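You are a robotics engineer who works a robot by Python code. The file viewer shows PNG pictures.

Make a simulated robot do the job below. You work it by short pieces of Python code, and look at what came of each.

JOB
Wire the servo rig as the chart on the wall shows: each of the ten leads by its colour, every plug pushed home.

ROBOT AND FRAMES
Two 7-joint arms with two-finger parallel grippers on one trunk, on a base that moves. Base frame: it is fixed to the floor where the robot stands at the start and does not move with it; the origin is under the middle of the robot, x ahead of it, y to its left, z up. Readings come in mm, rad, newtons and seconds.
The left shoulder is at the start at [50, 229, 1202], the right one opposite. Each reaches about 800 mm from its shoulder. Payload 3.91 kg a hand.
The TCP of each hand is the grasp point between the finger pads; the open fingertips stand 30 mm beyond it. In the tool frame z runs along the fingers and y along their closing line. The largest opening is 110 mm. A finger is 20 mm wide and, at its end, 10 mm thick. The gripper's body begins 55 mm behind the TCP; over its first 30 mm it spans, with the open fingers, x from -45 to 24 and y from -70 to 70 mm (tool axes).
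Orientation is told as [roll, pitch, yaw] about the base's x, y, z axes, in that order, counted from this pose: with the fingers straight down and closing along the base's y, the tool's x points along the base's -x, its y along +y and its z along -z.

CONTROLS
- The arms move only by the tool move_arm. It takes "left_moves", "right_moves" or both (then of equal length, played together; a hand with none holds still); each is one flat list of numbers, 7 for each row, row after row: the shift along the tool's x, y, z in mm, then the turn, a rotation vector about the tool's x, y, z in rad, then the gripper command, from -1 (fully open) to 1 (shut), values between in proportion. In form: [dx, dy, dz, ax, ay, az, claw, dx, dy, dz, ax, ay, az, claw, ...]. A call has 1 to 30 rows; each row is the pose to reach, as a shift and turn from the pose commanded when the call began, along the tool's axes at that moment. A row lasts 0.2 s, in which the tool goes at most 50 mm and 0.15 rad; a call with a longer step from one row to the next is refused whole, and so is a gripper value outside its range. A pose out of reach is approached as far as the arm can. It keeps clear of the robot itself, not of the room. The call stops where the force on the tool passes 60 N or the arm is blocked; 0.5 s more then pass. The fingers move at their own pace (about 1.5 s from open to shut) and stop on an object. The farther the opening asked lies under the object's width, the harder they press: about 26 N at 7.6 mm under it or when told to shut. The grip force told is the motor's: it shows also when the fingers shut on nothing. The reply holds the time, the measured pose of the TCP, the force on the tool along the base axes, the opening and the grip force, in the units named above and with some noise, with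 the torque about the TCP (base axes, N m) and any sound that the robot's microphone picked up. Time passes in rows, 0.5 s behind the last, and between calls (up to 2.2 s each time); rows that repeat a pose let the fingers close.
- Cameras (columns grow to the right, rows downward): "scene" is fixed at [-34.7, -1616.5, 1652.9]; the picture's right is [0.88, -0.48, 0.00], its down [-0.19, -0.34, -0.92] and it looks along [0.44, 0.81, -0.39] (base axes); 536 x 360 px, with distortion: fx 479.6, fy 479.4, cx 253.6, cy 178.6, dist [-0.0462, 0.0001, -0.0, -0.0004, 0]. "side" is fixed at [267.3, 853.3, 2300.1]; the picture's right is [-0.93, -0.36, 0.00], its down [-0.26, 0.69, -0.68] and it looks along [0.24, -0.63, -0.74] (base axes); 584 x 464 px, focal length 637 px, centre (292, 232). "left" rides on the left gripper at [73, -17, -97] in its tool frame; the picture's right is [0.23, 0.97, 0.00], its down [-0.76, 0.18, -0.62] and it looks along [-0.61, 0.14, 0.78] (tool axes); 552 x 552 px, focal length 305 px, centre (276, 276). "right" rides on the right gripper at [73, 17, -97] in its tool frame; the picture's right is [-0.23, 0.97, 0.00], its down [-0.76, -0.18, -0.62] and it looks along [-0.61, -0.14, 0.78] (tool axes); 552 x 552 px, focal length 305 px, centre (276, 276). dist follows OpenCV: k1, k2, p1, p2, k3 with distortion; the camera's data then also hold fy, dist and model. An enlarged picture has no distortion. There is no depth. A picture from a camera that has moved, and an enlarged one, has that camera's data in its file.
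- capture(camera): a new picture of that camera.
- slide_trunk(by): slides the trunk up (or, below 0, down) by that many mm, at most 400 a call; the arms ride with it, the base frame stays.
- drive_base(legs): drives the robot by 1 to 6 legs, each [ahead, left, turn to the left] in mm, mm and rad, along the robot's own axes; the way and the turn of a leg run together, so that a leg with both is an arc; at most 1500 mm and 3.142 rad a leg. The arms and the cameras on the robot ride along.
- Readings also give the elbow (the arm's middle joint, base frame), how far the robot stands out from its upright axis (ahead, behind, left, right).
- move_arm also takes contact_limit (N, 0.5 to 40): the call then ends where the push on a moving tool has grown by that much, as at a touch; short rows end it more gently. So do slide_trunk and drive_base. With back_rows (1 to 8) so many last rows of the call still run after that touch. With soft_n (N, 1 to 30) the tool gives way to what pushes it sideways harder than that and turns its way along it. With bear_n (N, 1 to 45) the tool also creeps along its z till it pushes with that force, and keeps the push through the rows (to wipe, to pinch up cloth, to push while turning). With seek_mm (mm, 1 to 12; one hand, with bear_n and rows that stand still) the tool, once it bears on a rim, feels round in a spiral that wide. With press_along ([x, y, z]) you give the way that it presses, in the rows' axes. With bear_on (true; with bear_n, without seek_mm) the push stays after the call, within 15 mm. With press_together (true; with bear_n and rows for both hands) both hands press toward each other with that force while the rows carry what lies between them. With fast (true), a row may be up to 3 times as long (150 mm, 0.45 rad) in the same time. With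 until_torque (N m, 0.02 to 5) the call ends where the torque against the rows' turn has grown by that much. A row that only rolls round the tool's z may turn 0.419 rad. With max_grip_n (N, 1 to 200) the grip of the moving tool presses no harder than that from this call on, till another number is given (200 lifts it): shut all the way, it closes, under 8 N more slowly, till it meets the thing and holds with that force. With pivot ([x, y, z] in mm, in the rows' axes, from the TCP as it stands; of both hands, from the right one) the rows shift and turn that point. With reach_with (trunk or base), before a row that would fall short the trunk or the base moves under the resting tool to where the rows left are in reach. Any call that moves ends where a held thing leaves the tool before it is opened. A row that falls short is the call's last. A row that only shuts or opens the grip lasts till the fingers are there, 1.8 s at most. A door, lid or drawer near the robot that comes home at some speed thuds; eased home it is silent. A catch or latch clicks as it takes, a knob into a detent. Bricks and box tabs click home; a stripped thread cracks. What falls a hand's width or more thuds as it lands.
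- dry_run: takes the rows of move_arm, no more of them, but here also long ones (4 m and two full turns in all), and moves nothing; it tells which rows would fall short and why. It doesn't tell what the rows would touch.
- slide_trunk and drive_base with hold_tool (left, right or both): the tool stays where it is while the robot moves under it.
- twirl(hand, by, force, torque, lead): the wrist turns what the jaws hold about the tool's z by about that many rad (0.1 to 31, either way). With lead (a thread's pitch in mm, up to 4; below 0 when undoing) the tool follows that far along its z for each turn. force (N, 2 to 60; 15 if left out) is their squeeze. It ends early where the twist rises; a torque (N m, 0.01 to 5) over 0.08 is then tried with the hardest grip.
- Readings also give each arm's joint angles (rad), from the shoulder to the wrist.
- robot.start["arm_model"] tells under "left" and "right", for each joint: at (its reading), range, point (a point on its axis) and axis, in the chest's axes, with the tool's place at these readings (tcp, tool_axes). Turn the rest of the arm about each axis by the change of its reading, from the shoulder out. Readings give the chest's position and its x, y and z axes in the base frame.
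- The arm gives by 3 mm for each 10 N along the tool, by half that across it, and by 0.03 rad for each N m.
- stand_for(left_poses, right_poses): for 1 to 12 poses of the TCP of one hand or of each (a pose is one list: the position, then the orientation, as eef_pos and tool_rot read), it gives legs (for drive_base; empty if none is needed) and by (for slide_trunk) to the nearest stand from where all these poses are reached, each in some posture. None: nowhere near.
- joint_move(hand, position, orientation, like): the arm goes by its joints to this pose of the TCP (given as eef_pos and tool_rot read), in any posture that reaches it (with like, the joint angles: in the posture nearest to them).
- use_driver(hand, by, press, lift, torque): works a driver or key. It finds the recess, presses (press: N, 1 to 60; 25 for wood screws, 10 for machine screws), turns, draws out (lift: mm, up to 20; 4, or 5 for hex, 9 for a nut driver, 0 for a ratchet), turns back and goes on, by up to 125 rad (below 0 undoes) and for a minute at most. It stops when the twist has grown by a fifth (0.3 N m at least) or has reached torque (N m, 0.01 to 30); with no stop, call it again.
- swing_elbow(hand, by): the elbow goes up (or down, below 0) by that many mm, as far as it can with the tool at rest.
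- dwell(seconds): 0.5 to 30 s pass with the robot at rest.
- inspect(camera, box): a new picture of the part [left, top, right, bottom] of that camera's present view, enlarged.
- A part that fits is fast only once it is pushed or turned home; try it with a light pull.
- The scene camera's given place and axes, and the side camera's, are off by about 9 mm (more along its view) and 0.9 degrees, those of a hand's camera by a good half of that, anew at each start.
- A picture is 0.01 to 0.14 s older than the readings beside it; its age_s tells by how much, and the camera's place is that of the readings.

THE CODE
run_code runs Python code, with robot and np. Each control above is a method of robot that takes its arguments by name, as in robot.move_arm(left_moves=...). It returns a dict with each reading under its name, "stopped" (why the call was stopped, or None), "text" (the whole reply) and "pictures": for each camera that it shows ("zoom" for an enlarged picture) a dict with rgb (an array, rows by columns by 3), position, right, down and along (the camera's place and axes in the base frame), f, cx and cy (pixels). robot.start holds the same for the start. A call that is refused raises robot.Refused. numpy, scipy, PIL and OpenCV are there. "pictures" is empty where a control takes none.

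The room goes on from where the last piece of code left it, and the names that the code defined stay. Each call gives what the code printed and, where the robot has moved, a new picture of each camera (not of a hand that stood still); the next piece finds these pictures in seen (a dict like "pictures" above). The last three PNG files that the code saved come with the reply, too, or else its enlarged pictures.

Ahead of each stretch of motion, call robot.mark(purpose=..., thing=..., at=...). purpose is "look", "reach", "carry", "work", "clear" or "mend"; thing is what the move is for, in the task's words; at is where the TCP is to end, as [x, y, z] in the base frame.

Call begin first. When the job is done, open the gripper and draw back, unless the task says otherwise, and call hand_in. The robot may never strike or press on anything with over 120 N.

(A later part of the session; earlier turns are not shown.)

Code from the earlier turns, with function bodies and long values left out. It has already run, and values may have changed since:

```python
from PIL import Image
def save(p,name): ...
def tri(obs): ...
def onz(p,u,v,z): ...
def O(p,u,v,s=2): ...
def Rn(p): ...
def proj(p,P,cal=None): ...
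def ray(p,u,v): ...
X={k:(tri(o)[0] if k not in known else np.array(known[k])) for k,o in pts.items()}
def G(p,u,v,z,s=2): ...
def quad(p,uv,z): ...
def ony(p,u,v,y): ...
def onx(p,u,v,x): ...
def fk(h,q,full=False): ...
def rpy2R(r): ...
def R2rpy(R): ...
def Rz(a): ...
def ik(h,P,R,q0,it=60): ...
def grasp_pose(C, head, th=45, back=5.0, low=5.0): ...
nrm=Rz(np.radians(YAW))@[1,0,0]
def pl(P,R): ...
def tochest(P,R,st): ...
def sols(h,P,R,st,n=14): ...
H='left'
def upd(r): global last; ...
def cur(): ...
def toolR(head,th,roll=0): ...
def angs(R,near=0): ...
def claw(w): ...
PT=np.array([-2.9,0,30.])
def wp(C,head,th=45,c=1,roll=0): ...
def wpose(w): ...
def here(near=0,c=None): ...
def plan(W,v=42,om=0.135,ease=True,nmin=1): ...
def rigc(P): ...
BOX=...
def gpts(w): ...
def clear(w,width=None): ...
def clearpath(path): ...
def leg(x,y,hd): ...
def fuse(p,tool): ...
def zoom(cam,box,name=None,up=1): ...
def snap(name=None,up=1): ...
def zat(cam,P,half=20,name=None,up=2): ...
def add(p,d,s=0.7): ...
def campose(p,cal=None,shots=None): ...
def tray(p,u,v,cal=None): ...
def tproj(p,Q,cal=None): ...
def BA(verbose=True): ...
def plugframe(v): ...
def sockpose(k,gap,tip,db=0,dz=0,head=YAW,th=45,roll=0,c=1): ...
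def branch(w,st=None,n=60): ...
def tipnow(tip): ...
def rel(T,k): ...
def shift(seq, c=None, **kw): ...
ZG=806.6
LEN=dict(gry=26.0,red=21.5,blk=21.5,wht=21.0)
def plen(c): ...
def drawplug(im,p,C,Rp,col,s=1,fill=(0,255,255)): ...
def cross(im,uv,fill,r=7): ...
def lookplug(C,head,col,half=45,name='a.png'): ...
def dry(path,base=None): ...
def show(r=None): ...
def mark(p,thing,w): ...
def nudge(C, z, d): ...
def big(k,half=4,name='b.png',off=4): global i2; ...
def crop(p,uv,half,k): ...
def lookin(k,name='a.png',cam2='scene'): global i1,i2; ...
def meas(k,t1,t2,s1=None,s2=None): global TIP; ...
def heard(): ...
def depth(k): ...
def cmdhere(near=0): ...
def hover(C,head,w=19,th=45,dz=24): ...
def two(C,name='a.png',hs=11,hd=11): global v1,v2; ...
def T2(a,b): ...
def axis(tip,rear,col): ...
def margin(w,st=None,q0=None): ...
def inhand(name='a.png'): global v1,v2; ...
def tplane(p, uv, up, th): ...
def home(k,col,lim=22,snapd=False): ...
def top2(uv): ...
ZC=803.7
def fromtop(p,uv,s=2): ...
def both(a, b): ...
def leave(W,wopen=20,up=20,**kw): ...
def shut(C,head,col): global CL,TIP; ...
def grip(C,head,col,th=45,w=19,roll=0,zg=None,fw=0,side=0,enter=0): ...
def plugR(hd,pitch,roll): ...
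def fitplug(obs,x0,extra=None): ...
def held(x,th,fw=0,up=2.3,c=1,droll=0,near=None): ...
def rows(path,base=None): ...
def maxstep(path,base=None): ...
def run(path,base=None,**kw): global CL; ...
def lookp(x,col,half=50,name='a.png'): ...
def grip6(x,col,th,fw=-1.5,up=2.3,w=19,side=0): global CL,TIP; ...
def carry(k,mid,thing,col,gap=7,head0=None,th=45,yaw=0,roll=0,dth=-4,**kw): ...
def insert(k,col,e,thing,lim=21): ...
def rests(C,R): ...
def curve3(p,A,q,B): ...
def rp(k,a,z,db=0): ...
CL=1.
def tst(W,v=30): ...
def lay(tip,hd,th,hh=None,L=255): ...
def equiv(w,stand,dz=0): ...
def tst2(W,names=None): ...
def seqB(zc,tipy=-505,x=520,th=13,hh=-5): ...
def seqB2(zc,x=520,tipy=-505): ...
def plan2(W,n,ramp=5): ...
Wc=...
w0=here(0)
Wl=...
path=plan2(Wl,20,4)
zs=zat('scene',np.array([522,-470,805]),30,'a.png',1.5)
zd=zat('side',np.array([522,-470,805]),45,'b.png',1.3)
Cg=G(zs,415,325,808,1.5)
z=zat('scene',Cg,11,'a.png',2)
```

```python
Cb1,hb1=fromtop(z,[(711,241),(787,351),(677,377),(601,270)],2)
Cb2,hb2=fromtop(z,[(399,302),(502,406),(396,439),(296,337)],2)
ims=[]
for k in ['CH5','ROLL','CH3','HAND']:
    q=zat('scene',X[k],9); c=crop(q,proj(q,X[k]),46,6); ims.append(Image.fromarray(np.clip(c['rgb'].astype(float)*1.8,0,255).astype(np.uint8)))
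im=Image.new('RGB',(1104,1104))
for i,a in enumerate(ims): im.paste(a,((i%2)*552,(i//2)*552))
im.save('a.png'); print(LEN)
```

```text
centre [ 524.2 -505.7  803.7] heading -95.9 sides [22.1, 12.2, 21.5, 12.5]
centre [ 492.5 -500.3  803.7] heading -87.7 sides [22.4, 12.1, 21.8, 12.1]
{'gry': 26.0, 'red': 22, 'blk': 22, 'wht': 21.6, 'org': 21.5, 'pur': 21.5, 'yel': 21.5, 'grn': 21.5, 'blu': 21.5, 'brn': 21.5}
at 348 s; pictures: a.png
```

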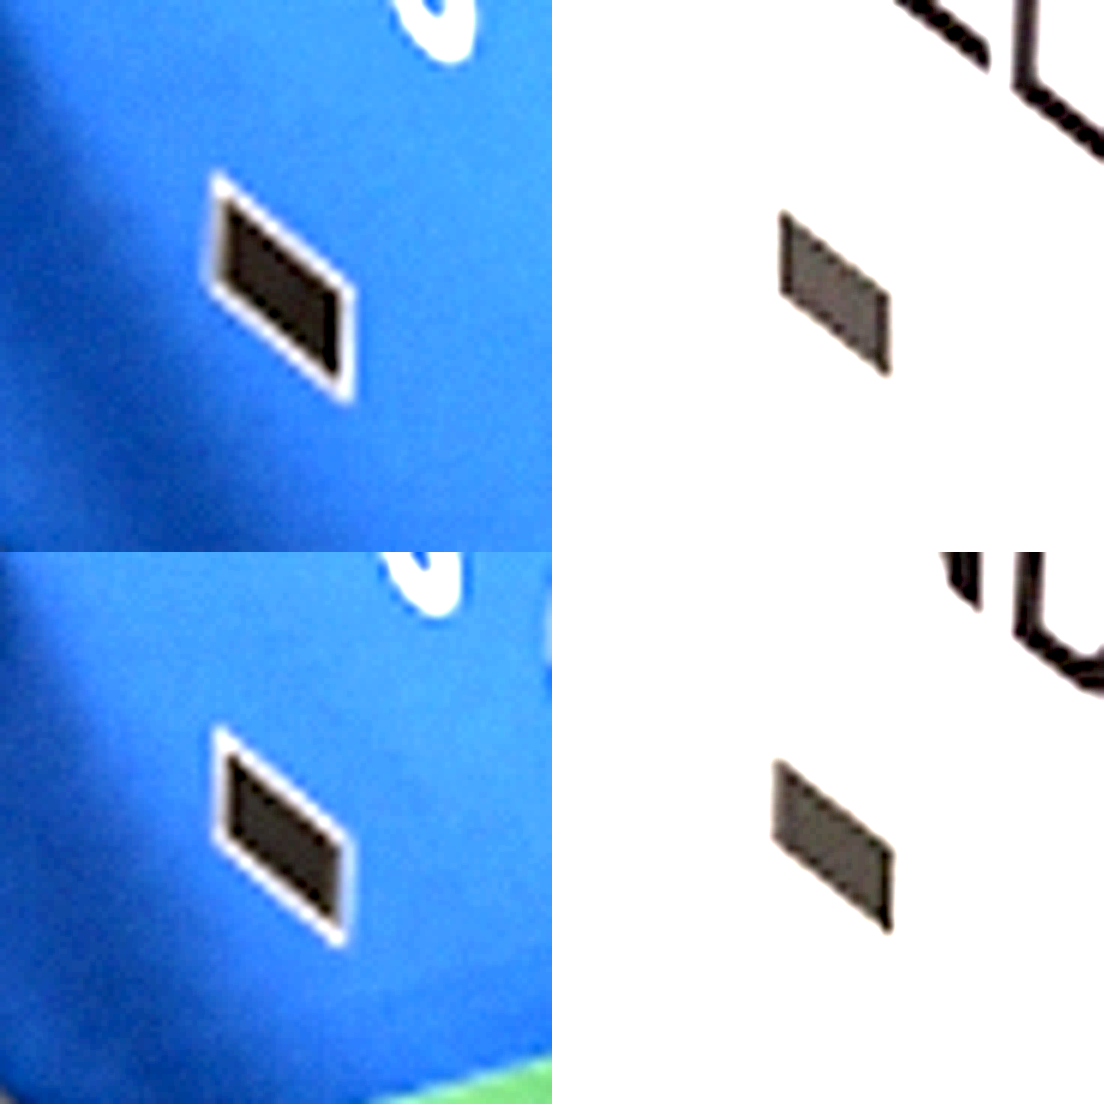

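```python
C=Cb1.copy(); hd=hb1; o=claw(19)
w0=here(0); a=w0.copy(); a[6]=o; b=a.copy(); b[2]+=28; b[1]-=4; b[3]-=5
wh=hover(C,hd)
path=np.vstack([[a,a],plan([a,b,wp([535,-400,872],-55,28,o),wh],v=36,om=0.14)])
if dry(path):
    mark('reach','blue plug',wh); run(path); z=lookplug(C,hd,'blu')
```

```text
16 rows {'rig': (188.0, 0), 'servos': (201.2, 3), 'stop': (209.2, 15), 'button': (237.4, 15), 'table': (15.4, 0), 'wall': (416.1, 3)} 
 every row is in reach
t 351.8 | pt [ 524.9 -508.4  832.9] ang [-96.1  44.9   0.2] F [-0.4, 0.4, -0.3] w 18.6 q [1.24, 0.6, -1.98, 1.52, -2.8, 0.4, 1.22] elb [655.0, -138.0, 1164.0]
at 352 s; pictures: scene, left, side, a.png
```

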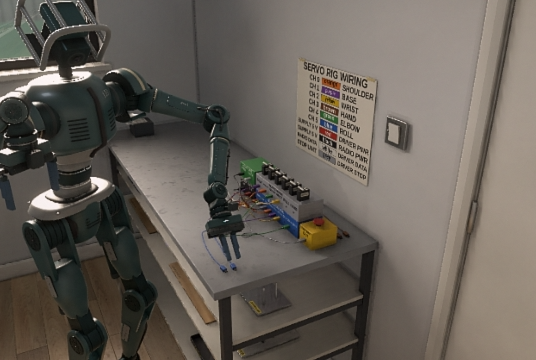

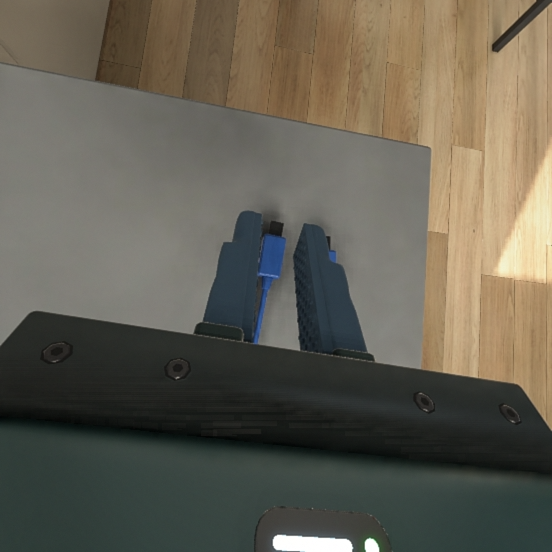

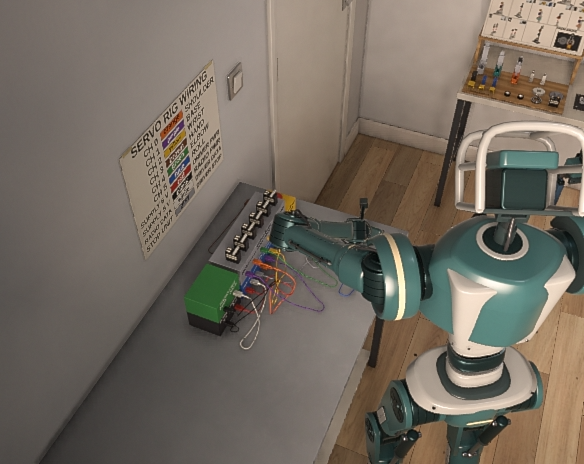

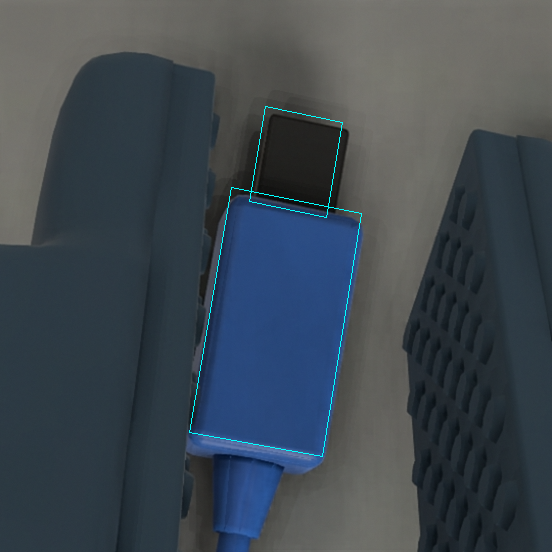

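```python
C=nudge(C,z,np.array([0,6])); print(C, here(hd))
w0=here(hd); w1=wp([C[0],C[1],ZG],hd,45,CL)
if dry(plan([w0,w1],v=6,ease=False)):
    mark('reach','blue plug',w1)
    if grip(C,hd,'blu',th=45,w=None,fw=-0.7):
        inhand()
```

```text
[ 524.1 -505.1  803.7] [ 524.9 -508.4  832.9  -96.1   44.9    0.2    0.7]
5 rows {'rig': (196.1, 4), 'servos': (210.2, 0), 'stop': (208.1, 0), 'button': (236.4, 0), 'table': (3.1, 4), 'wall': (426.0, 0)} 
 every row is in reach
t 353.3 | pt [ 522.2 -501.   806.4] ang [-95.9  44.9   0.2] F [0.0, 0.3, -0.1] w 18.6 q [1.08, 0.61, -1.83, 1.48, -2.79, 0.4, 1.07] elb [644.0, -118.0, 1126.0]
t 353.9 | pt [ 522.2 -501.   806.4] ang [-95.9  44.9   0.2] F [-1.0, 0.0, 1.0] w 11.9 q [1.08, 0.61, -1.83, 1.48, -2.79, 0.4, 1.07] elb [644.0, -118.0, 1126.0]
tip from PT [24.3 -0.2 -2.6]
at 354 s; pictures: scene, left, side, a.png
```

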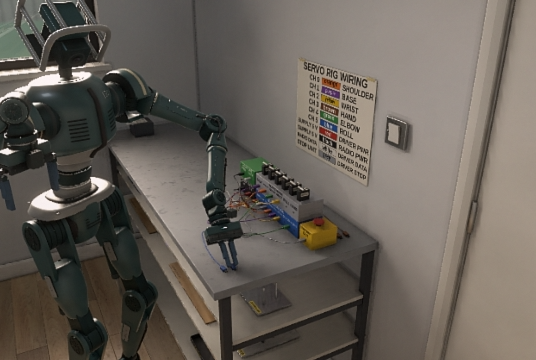

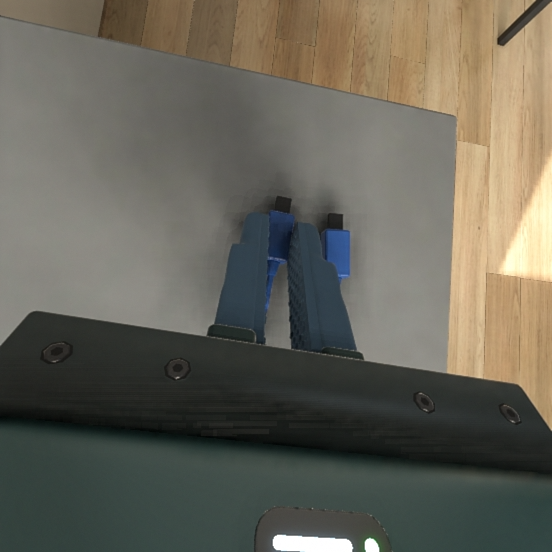

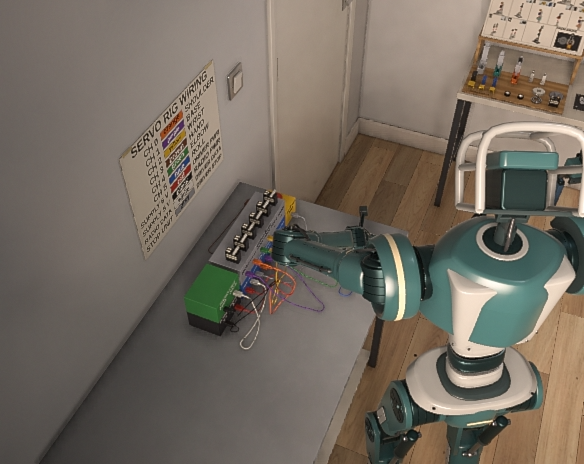

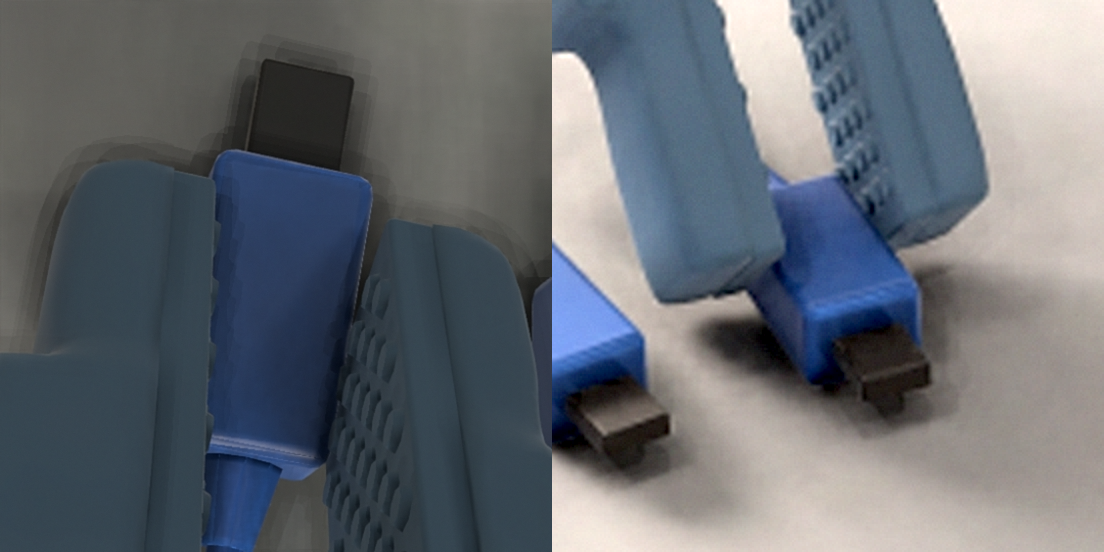

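```python
carry('CH5',[wp([590,-490,880],-62,33),wp([690,-455,878],-22,37)],'blue plug to CH5','blu',head0=hd,gap=8,om=0.14,v=36)
```

```text
16 rows {'rig': (22.9, 15), 'servos': (39.9, 15), 'stop': (27.3, 15), 'button': (62.0, 15), 'table': (15.9, 0), 'wall': (255.9, 15)} 
 every row is in reach
t 357.6 | pt [ 761.9 -435.6  823.3] ang [-2.  44.7  0. ] F [-0.3, -0.4, 0.4] w 11.9 q [1.12, 0.44, -1.72, 0.99, -2.58, 1.27, 1.98] elb [619.0, -168.0, 1129.0]
tip rel socket [-8.2 -0.  -1.6]
tip px [273.8 307.5] [823.8 304.9] socket px [297.1 186.7] [945.6 247.3]
at 358 s; pictures: scene, left, side, a.png
```

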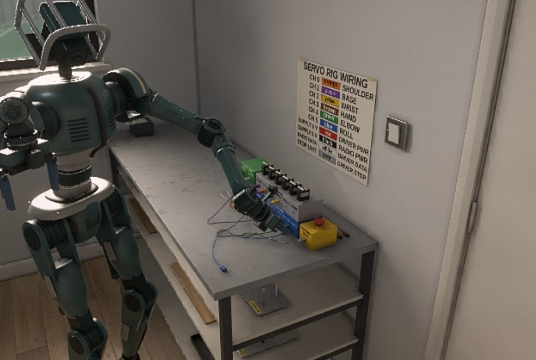

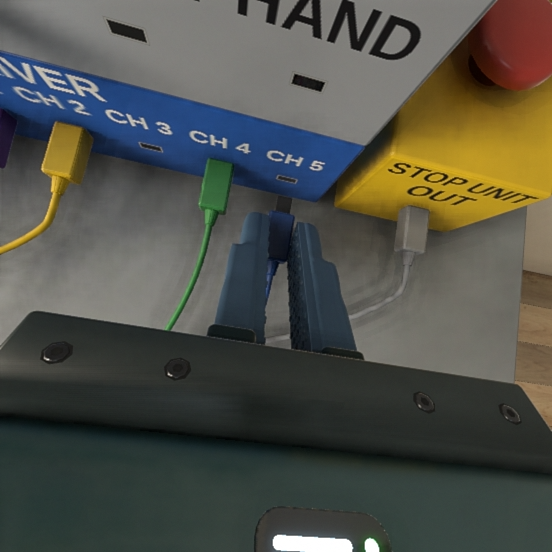

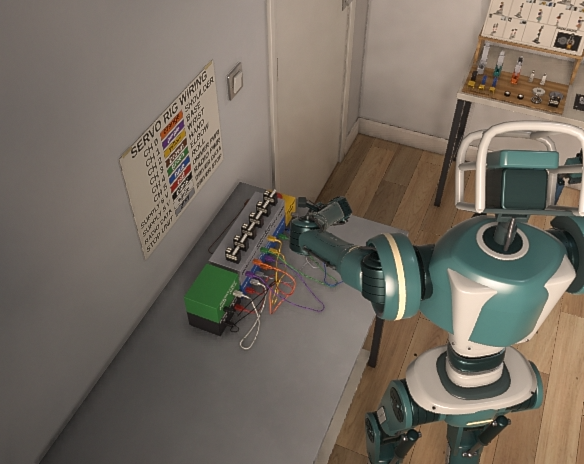

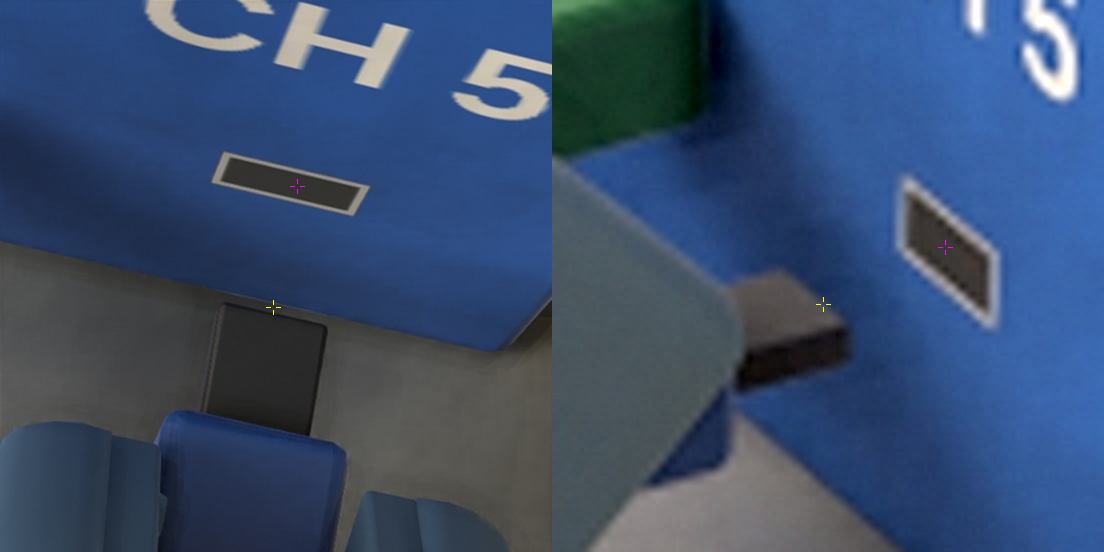

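```python
e=meas('CH5',(274,318.5),(815.5,315),(291,183.5),(948,252))
if np.hypot(e[1],e[2])<4:
    print(insert('CH5','blu',e,'blue plug into CH5'))
    zat(H,X['CH5']-10*nrm,45,'a.png',1); two(np.array([492.5,-500.3,806]),'b.png')
```

```text
offset [-9.3 -0.6 -1.4] [0.0, 0.0] [0.0, 0.0] socket dev [ 0.4  0.4 -0.6] tip from PT [23.2 -0.8 -2.4] was [24.3 -0.2 -2.6]
t 358.3 | pt [ 769.3 -436.9  822.5] ang [-2.2 44.6  0. ] F [-0.1, 0.2, -0.1] w 11.9 q [1.12, 0.44, -1.72, 0.97, -2.58, 1.25, 1.97] elb [619.0, -168.0, 1129.0]
at mouth [-2.1 -1.  -1.7]
t 360.5 | pt [ 777.4 -437.8  825.5] ang [-2.4 44.6 -0.1] F [-0.5, -0.2, 2.4] w 11.9 q [1.12, 0.44, -1.71, 0.95, -2.57, 1.23, 1.95] elb [620.0, -167.0, 1131.0]
  > stopped in row 8 (left hand): the force on the tool changed by as much as was asked; the commanded pose now li
depth [ 6.2 -1.4  0.3]
t 363.1 | pt [ 780.8 -437.4  825.9] ang [-2.5 43.9  0. ] F [-3.3, 0.8, 2.8] w 11.9 q [1.12, 0.44, -1.7, 0.94, -2.56, 1.22, 1.92] elb [620.0, -168.0, 1132.0]
  > heard: snap
  > stopped in row 9 (left hand): the force on the tool changed by as much as was asked; the commanded pose now li
depth [ 8.8 -0.7  0.3] snap True
t 363.7 | pt [ 779.5 -436.8  824.8] ang [-2.3 45.2 -0.2] F [4.7, -3.2, 0.5] w 11.9 q [1.12, 0.44, -1.71, 0.94, -2.58, 1.23, 1.95] elb [620.0, -170.0, 1127.0]
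pull 4.2 N [ 9.  -1.  -0.5]
True
at 364 s; pictures: scene, left, side, a.png, b.png
```

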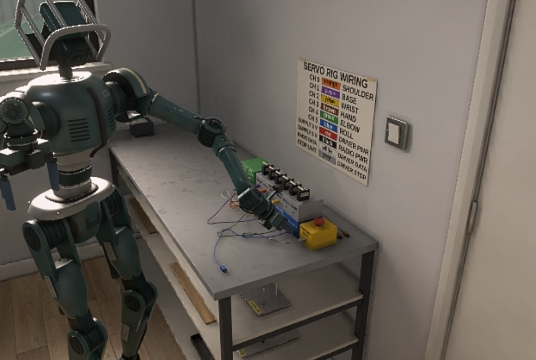

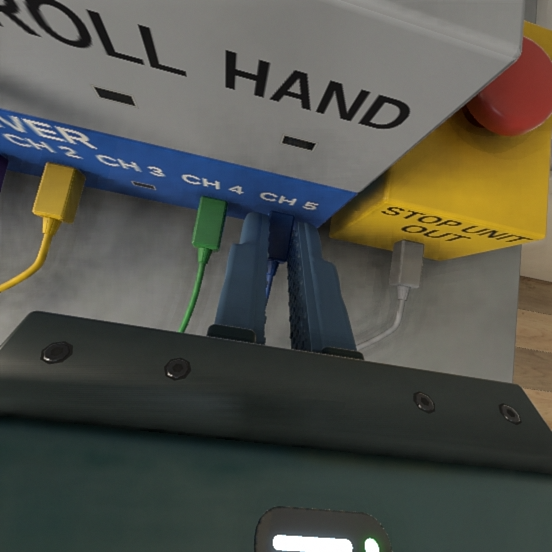

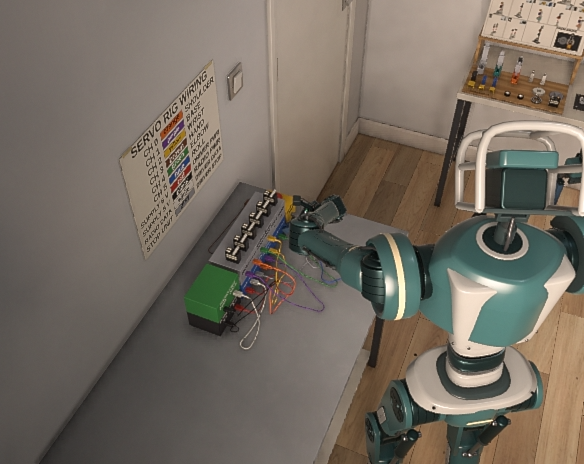

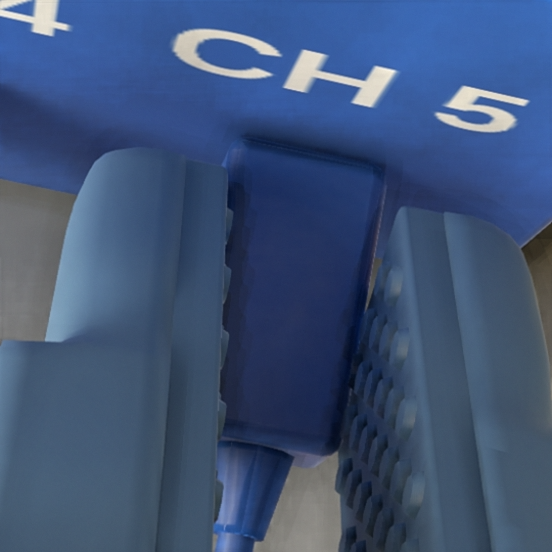

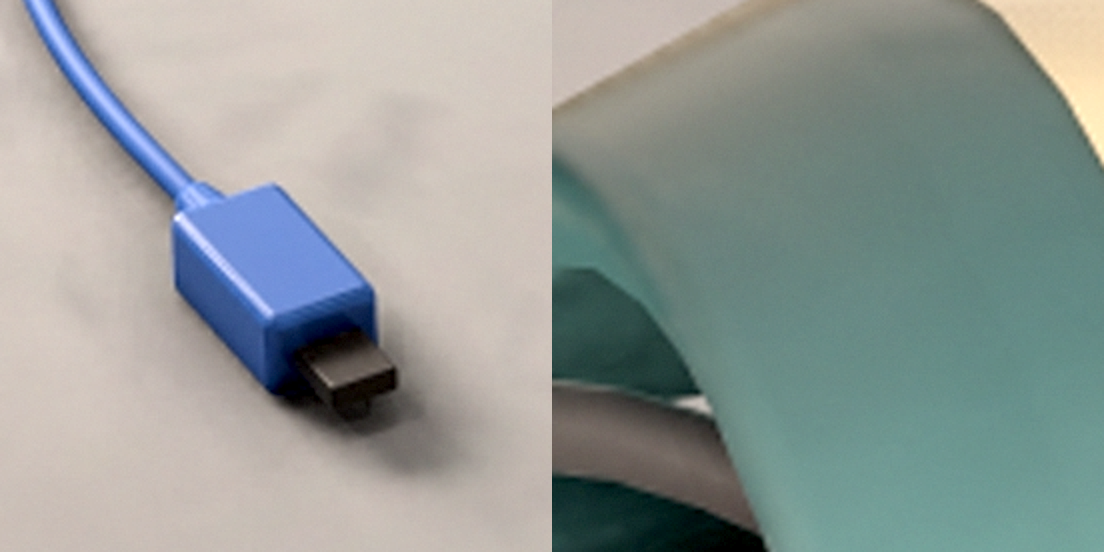

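```python
C,hd=fromtop(v1,[(276,183),(375,287),(268,317),(174,217)],1)
o=claw(19); wh=hover(C,hd)
path,base=leave([wp([700,-455,878],-22,36,o),wp([580,-492,872],-60,33,o),wh],v=38,om=0.14,up=20)
if dry(path,base):
    mark('reach','second blue plug',wh); run(path,base); z=lookplug(C,hd,'blu'); zat('scene',X['CH5']-10*nrm,14,'b.png',1.3)
```

```text
centre [ 492.3 -500.3  803.7] heading -88.6 sides [22.1, 12.0, 21.2, 12.0]
16 rows {'rig': (5.7, 1), 'servos': (22.7, 0), 'stop': (12.6, 1), 'button': (46.6, 1), 'table': (21.2, 1), 'wall': (238.7, 1)} 
 every row is in reach
t 367.6 | pt [ 493.8 -502.2  831.1] ang [-88.5  44.7  -0.4] F [-0.8, 0.1, 0.0] w 19.9 q [0.97, 0.6, -1.65, 1.62, -2.85, 0.67, 1.11] elb [635.0, -112.0, 1105.0]
at 368 s; pictures: scene, left, side, a.png, b.png
```

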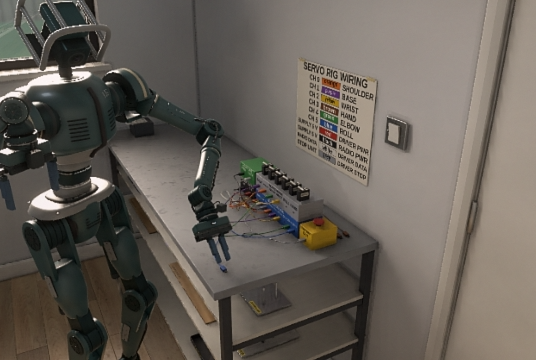

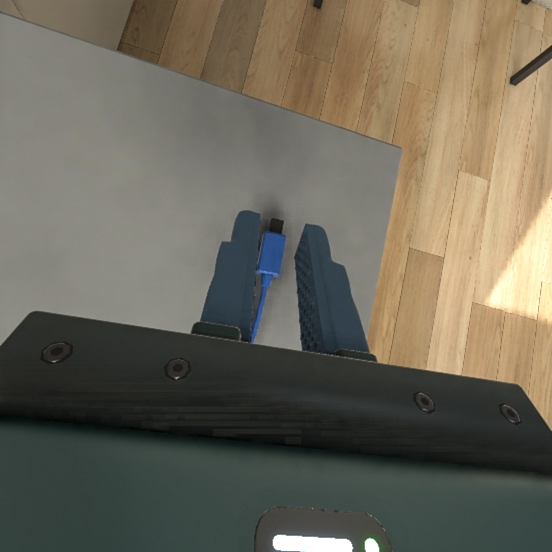

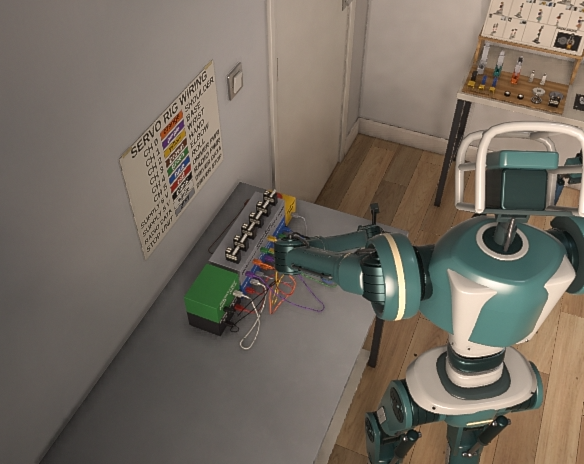

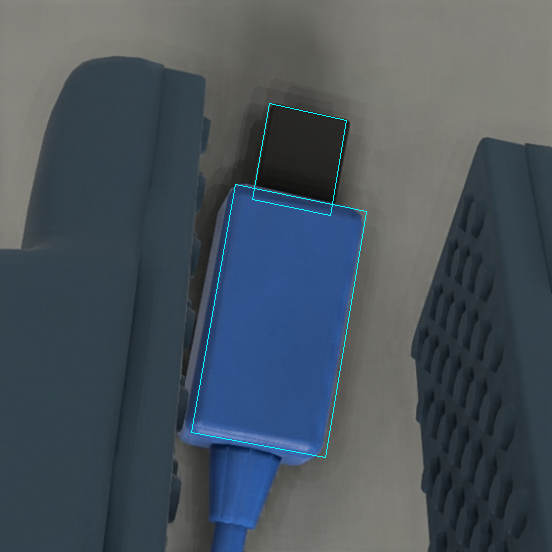

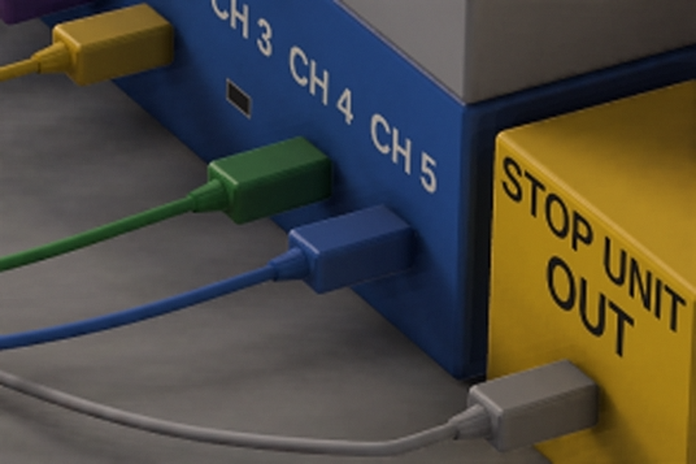

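```python
w0=here(hd); w1=wp([C[0],C[1],ZG],hd,45,CL)
if dry(plan([w0,w1],v=6,ease=False)):
    mark('reach','second blue plug',w1)
    if grip(C,hd,'blu',th=45,w=None,fw=0.3):
        carry('ROLL',[wp([575,-480,890],-60,32),wp([675,-425,915],-22,37)],'blue plug to ROLL','blu',head0=hd,gap=8,om=0.14,v=36)
```

```text
5 rows {'rig': (245.4, 0), 'servos': (260.3, 0), 'stop': (247.8, 3), 'button': (273.5, 0), 'table': (3.1, 4), 'wall': (476.2, 0)} 
 every row is in reach
t 369.0 | pt [ 491.2 -500.9  807.9] ang [-88.4  45.1   0.1] F [0.3, -0.2, -0.1] w 19.9 q [0.55, 0.5, -1.1, 1.56, -2.85, 0.73, 0.61] elb [583.0, -68.0, 1020.0]
t 369.6 | pt [ 491.  -500.9  808.1] ang [-88.5  45.1   0.1] F [0.7, -0.7, 0.2] w 11.8 q [0.55, 0.5, -1.1, 1.56, -2.85, 0.73, 0.62] elb [585.0, -69.0, 1023.0]
tip from PT [21.2 -0.2 -4.9]
15 rows {'rig': (19.8, 14), 'servos': (36.8, 14), 'stop': (82.5, 14), 'button': (105.7, 14), 'table': (17.8, 0), 'wall': (252.8, 14)} 
 every row is in reach
t 373.1 | pt [ 770.3 -379.4  893.4] ang [-2.5 45.3 -0.1] F [0.2, 0.1, 0.3] w 11.8 q [1.02, 0.73, -1.41, 1.46, -2.73, 1.52, 1.88] elb [662.0, -88.0, 1130.0]
tip rel socket [-5.9  0.1  1.2]
tip px [282.4 258.7] [859.  249.8] socket px [294.  185.8] [946.3 247. ]
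at 373 s; pictures: scene, left, side, a.png
```

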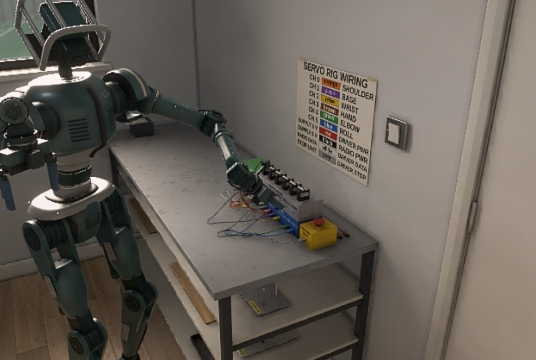

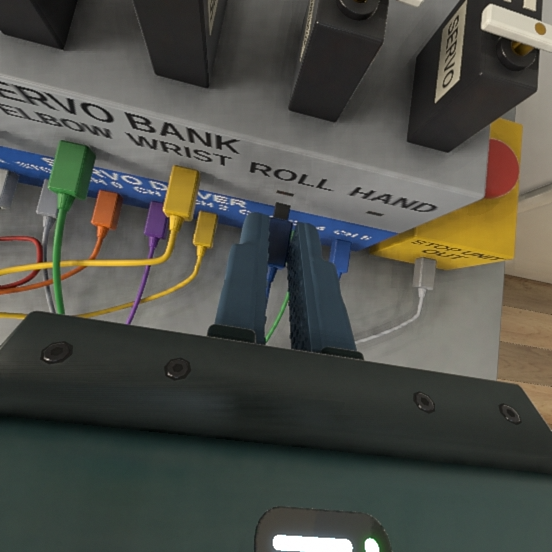

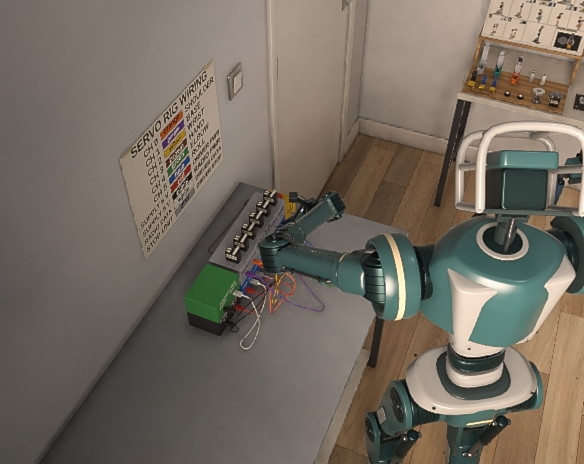

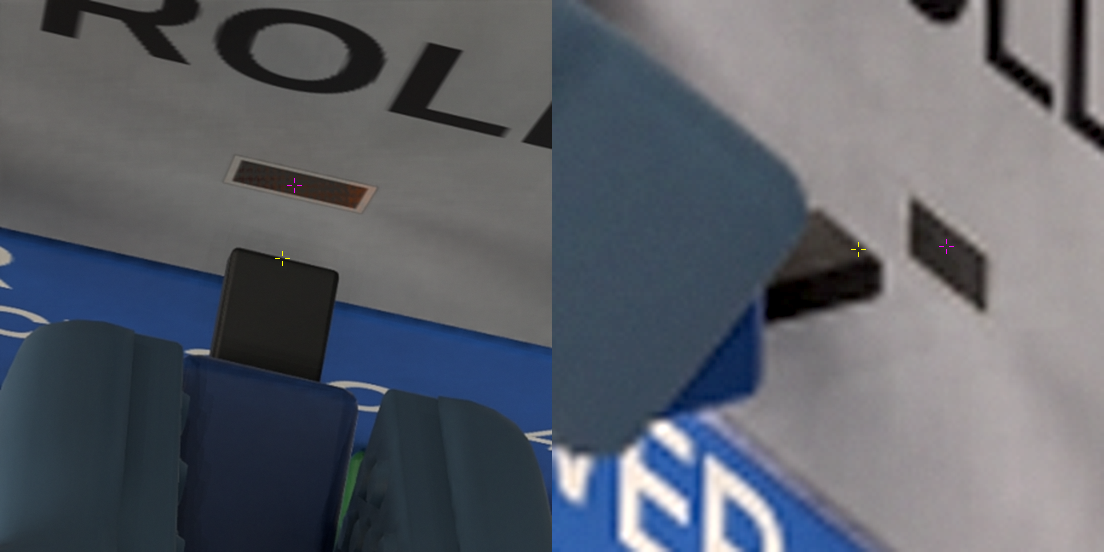

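```python
e=meas('ROLL',(285,263.5),(849.5,252),(301,184),(948,255))
if np.hypot(e[1],e[2])<4:
    print(insert('ROLL','blu',e,'blue plug into ROLL'))
    zat(H,X['ROLL']-10*nrm,45,'a.png',1); zat('scene',np.array([640,-400,830]),55,'b.png',1.8)
```

```text
offset [-6.6  0.4  1.6] [0.2, 0.2] [0.2, 0.2] socket dev [ 0.1 -0.4 -0.3] tip from PT [20.6  0.1 -4.5] was [21.2 -0.2 -4.9]
t 373.6 | pt [ 773.  -378.4  891.1] ang [-2.5 45.3 -0.1] F [-0.5, 0.2, 0.2] w 11.8 q [1.02, 0.73, -1.41, 1.45, -2.73, 1.51, 1.87] elb [662.0, -88.0, 1130.0]
at mouth [-3.4  1.  -1.6]
t 375.9 | pt [ 780.6 -379.2  892.2] ang [-2.5 45.2 -0. ] F [-0.5, 0.5, 1.8] w 11.8 q [1.02, 0.73, -1.4, 1.42, -2.73, 1.48, 1.85] elb [664.0, -86.0, 1135.0]
  > stopped in row 9 (left hand): the force on the tool changed by as much as was asked; the commanded pose now li
depth [ 3.9 -0.2  0.2]
t 378.4 | pt [ 785.8 -380.2  892.1] ang [-2.7 44.4  0.1] F [-3.8, 1.6, 2.7] w 11.8 q [1.02, 0.74, -1.39, 1.41, -2.71, 1.47, 1.83] elb [664.0, -85.0, 1135.0]
  > heard: snap
  > stopped in row 10 (left hand): the force on the tool changed by as much as was asked; the commanded pose now l
depth [ 9.  -0.3  0. ] snap True
t 378.9 | pt [ 785.1 -380.1  892.3] ang [-2.4 45.3 -0.5] F [3.0, -1.6, -1.0] w 11.8 q [1.02, 0.73, -1.4, 1.42, -2.74, 1.48, 1.86] elb [664.0, -85.0, 1136.0]
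pull 2.5 N [ 9.3 -0.3 -0.1]
True
at 379 s; pictures: scene, left, side, a.png, b.png
```

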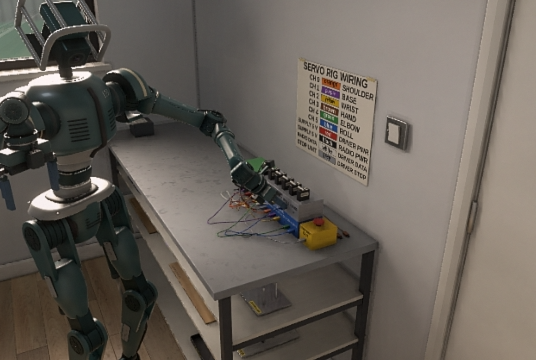

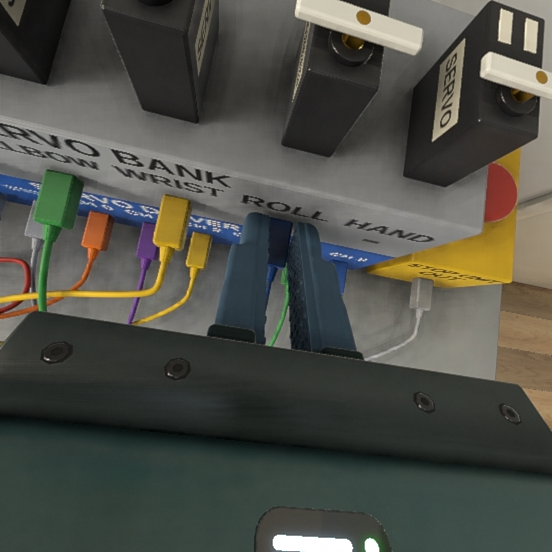

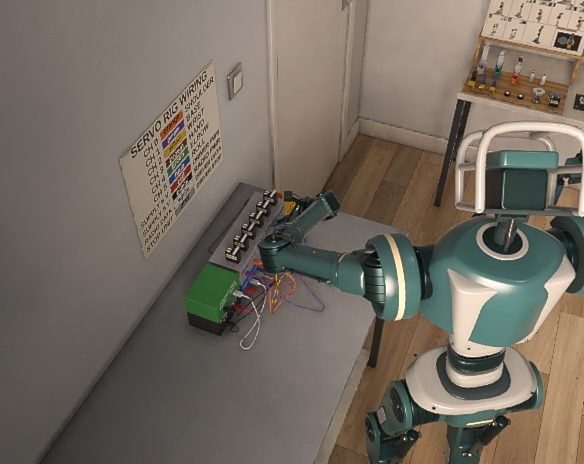

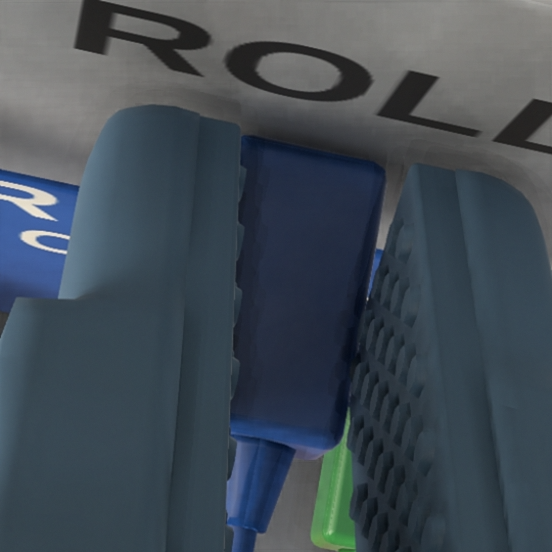

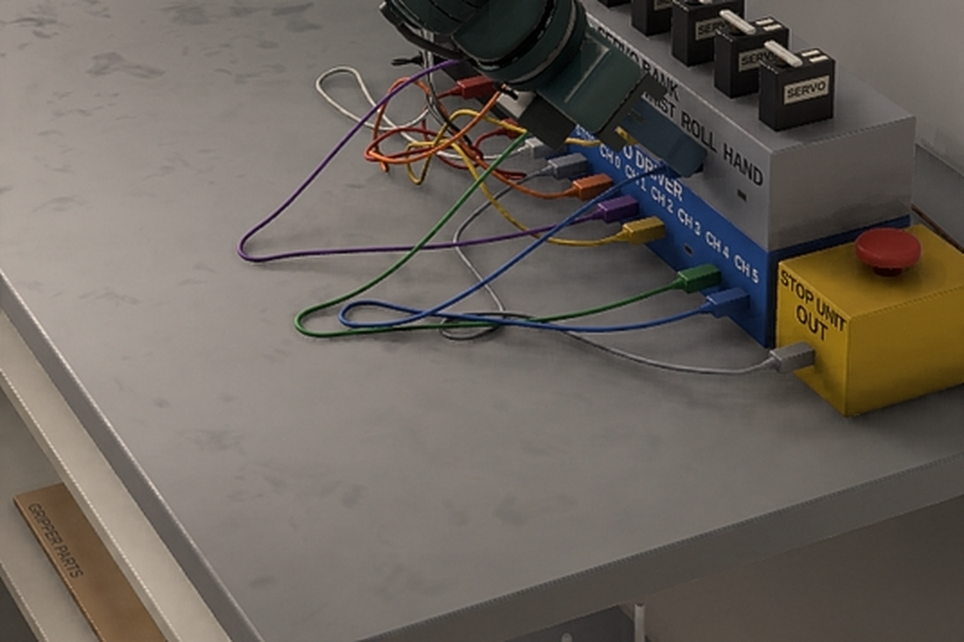

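```python
print(BOX)
zs=zat('scene',np.array([940,-515,810]),16,'a.png',2); zd=zat('side',np.array([940,-480,810]),30,'b.png',1.6)
```

```text
{'rig': ([0, -191, 790], [100, 263, 930]), 'servos': ([17, -168, 790], [58, 112, 977]), 'stop': ([0, -274, 790], [100, -196, 866]), 'button': ([27, -258, 790], [67, -218, 890]), 'table': ([-370, -335, 770], [240, 1500, 798.5]), 'wall': ([233, -1500, 0], [400, 1500, 2500])}
at 379 s; pictures: a.png, b.png
```

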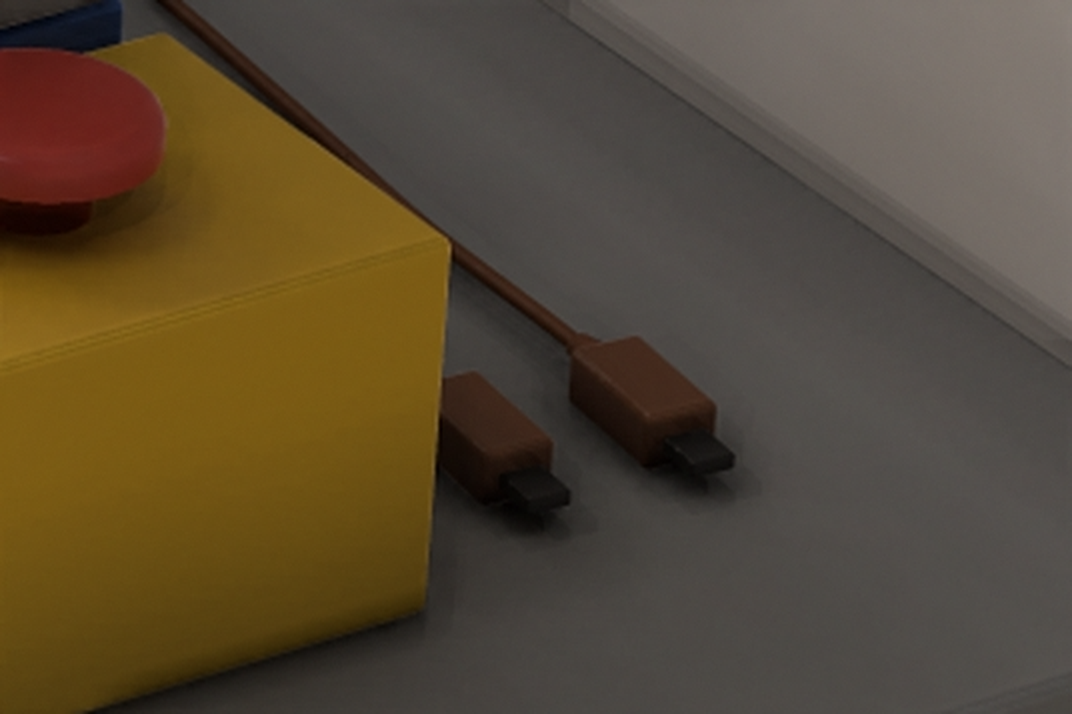

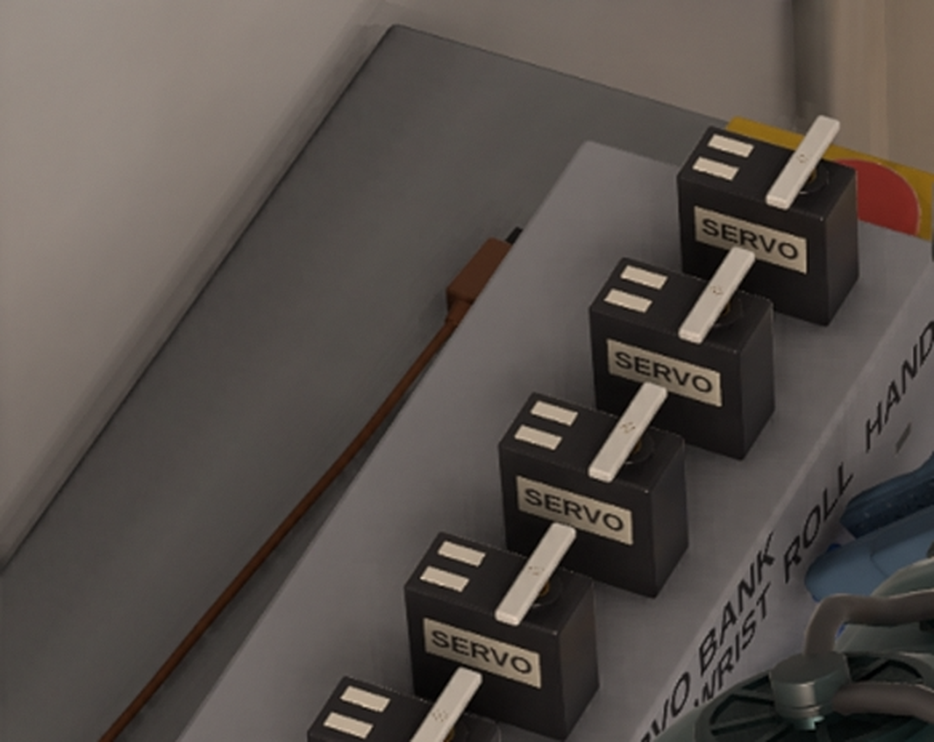

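```python
CA,hA=fromtop(zs,[(637,336),(716,399),(646,417),(570,353)],2)
Q=G(zs,472,372,ZC+5.6,2),G(zs,553,441,ZC+5.6,2),G(zs,484,460,ZC+5.6,2); print(Q)
def clr(w,width=19,dense=True):
    P,R=wpose(w); g=[]
    for s in(-1,1):
        for z in np.arange(-45,31,5):
            for x in(-10,10): g+=[(x,s*(width/2+16),z,0)]
        for z in np.arange(-105,-54,5):
            for x in np.arange(-24,25,6): g.append((x,s*55,z,0))
        for z in np.arange(-115,-54,5):
            for x in np.arange(-45,-23,5): g.append((x,s*35,z,0))
    g=np.vstack([g,gpts(width)]); Q=rigc(P+g[:,:3]@R.T); out={}
    for k,(a,b) in BOX.items():
        d=np.maximum(np.array(a)-Q,Q-np.array(b)); sd=np.linalg.norm(np.maximum(d,0),axis=1)+np.minimum(d.max(1),0)-g[:,3]; out[k]=round(float(sd.min()),1)
    return out
for th in (10,15,20,25,30,35):
    for hh in (hA,-92,-88):
        print(th,round(hh),clr(wp([CA[0],CA[1]+2,805],hh,th)))
for th in (15,20,25,30): print('HAND',th,clear(sockpose('HAND',-9.5,PT+toolR(0,th).T@[23.5,0,-1.5],th=th),12))
```

```text
centre [ 951.4 -524.5  803.7] heading -95.7 sides [21.4, 12.9, 21.4, 12.4]
(array([ 929.4, -510.3,  809.3]), array([ 926.9, -533.1,  809.3]), array([ 914.2, -532.3,  809.3]))
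10 -96 {'rig': 9.9, 'servos': 56.6, 'stop': 20.5, 'button': 38.0, 'table': 5.3, 'wall': 6.5}
10 -92 {'rig': 10.6, 'servos': 54.6, 'stop': 19.7, 'button': 38.2, 'table': 5.3, 'wall': 8.8}
10 -88 {'rig': 13.3, 'servos': 52.6, 'stop': 19.3, 'button': 36.3, 'table': 5.3, 'wall': 11.3}
15 -96 {'rig': 8.3, 'servos': 51.3, 'stop': 17.5, 'button': 38.5, 'table': 4.7, 'wall': 5.5}
15 -92 {'rig': 5.0, 'servos': 48.1, 'stop': 16.5, 'button': 38.2, 'table': 4.7, 'wall': 9.0}
15 -88 {'rig': 1.9, 'servos': 44.7, 'stop': 15.8, 'button': 36.2, 'table': 4.7, 'wall': 12.7}
20 -96 {'rig': 8.3, 'servos': 48.5, 'stop': 15.1, 'button': 38.9, 'table': 4.1, 'wall': 4.4}
20 -92 {'rig': 5.0, 'servos': 44.0, 'stop': 12.8, 'button': 38.2, 'table': 4.1, 'wall': 9.1}
20 -88 {'rig': 0.5, 'servos': 39.3, 'stop': 11.8, 'button': 36.2, 'table': 4.1, 'wall': 14.1}
25 -96 {'rig': 8.3, 'servos': 47.4, 'stop': 13.9, 'button': 39.3, 'table': 3.5, 'wall': 3.4}
25 -92 {'rig': 4.9, 'servos': 41.7, 'stop': 11.1, 'button': 38.3, 'table': 3.5, 'wall': 9.2}
25 -88 {'rig': -0.3, 'servos': 35.7, 'stop': 8.0, 'button': 36.2, 'table': 3.5, 'wall': 15.5}
30 -96 {'rig': 8.4, 'servos': 46.5, 'stop': 13.2, 'button': 39.7, 'table': 3.0, 'wall': 2.4}
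30 -92 {'rig': 4.8, 'servos': 39.6, 'stop': 9.9, 'button': 38.2, 'table': 3.0, 'wall': 9.3}
30 -88 {'rig': -1.0, 'servos': 32.3, 'stop': 6.5, 'button': 36.2, 'table': 3.0, 'wall': 16.8}
35 -96 {'rig': 8.3, 'servos': 46.0, 'stop': 13.0, 'button': 40.3, 'table': 2.4, 'wall': 1.4}
35 -92 {'rig': 4.8, 'servos': 38.0, 'stop': 9.2, 'button': 38.2, 'table': 2.4, 'wall': 9.4}
35 -88 {'rig': -1.7, 'servos': 29.4, 'stop': 5.8, 'button': 36.2, 'table': 2.4, 'wall': 18.1}
HAND 15 {'rig': np.float64(1.122552898475627), 'servos': np.float64(18.122552898475636), 'stop': np.float64(34.75334330517602), 'button': np.float64(52.416255414585876), 'table': np.float64(89.08248015881566), 'wall': np.float64(179.70713519218378)}
HAND 20 {'rig': np.float64(1.4609612494664572), 'servos': np.float64(18.460961249466457), 'stop': np.float64(35.598614762483), 'button': np.float64(52.665797864848514), 'table': np.float64(88.4917523614314), 'wall': np.float64(193.19721728674386)}
HAND 25 {'rig': np.float64(1.8916256048319184), 'servos': np.float64(18.891625604831926), 'stop': np.float64(36.16857592550104), 'button': np.float64(52.98524032693627), 'table': np.float64(87.91950572068458), 'wall': np.float64(206.92616410900155)}
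HAND 30 {'rig': np.float64(2.411268348785373), 'servos': np.float64(19.411268348785374), 'stop': np.float64(35.70240596711296), 'button': np.float64(53.370921497101044), 'table': np.float64(87.37009537904362), 'wall': np.float64(220.78949008387468)}
at 379 s; pictures: none, as the robot has not moved
```

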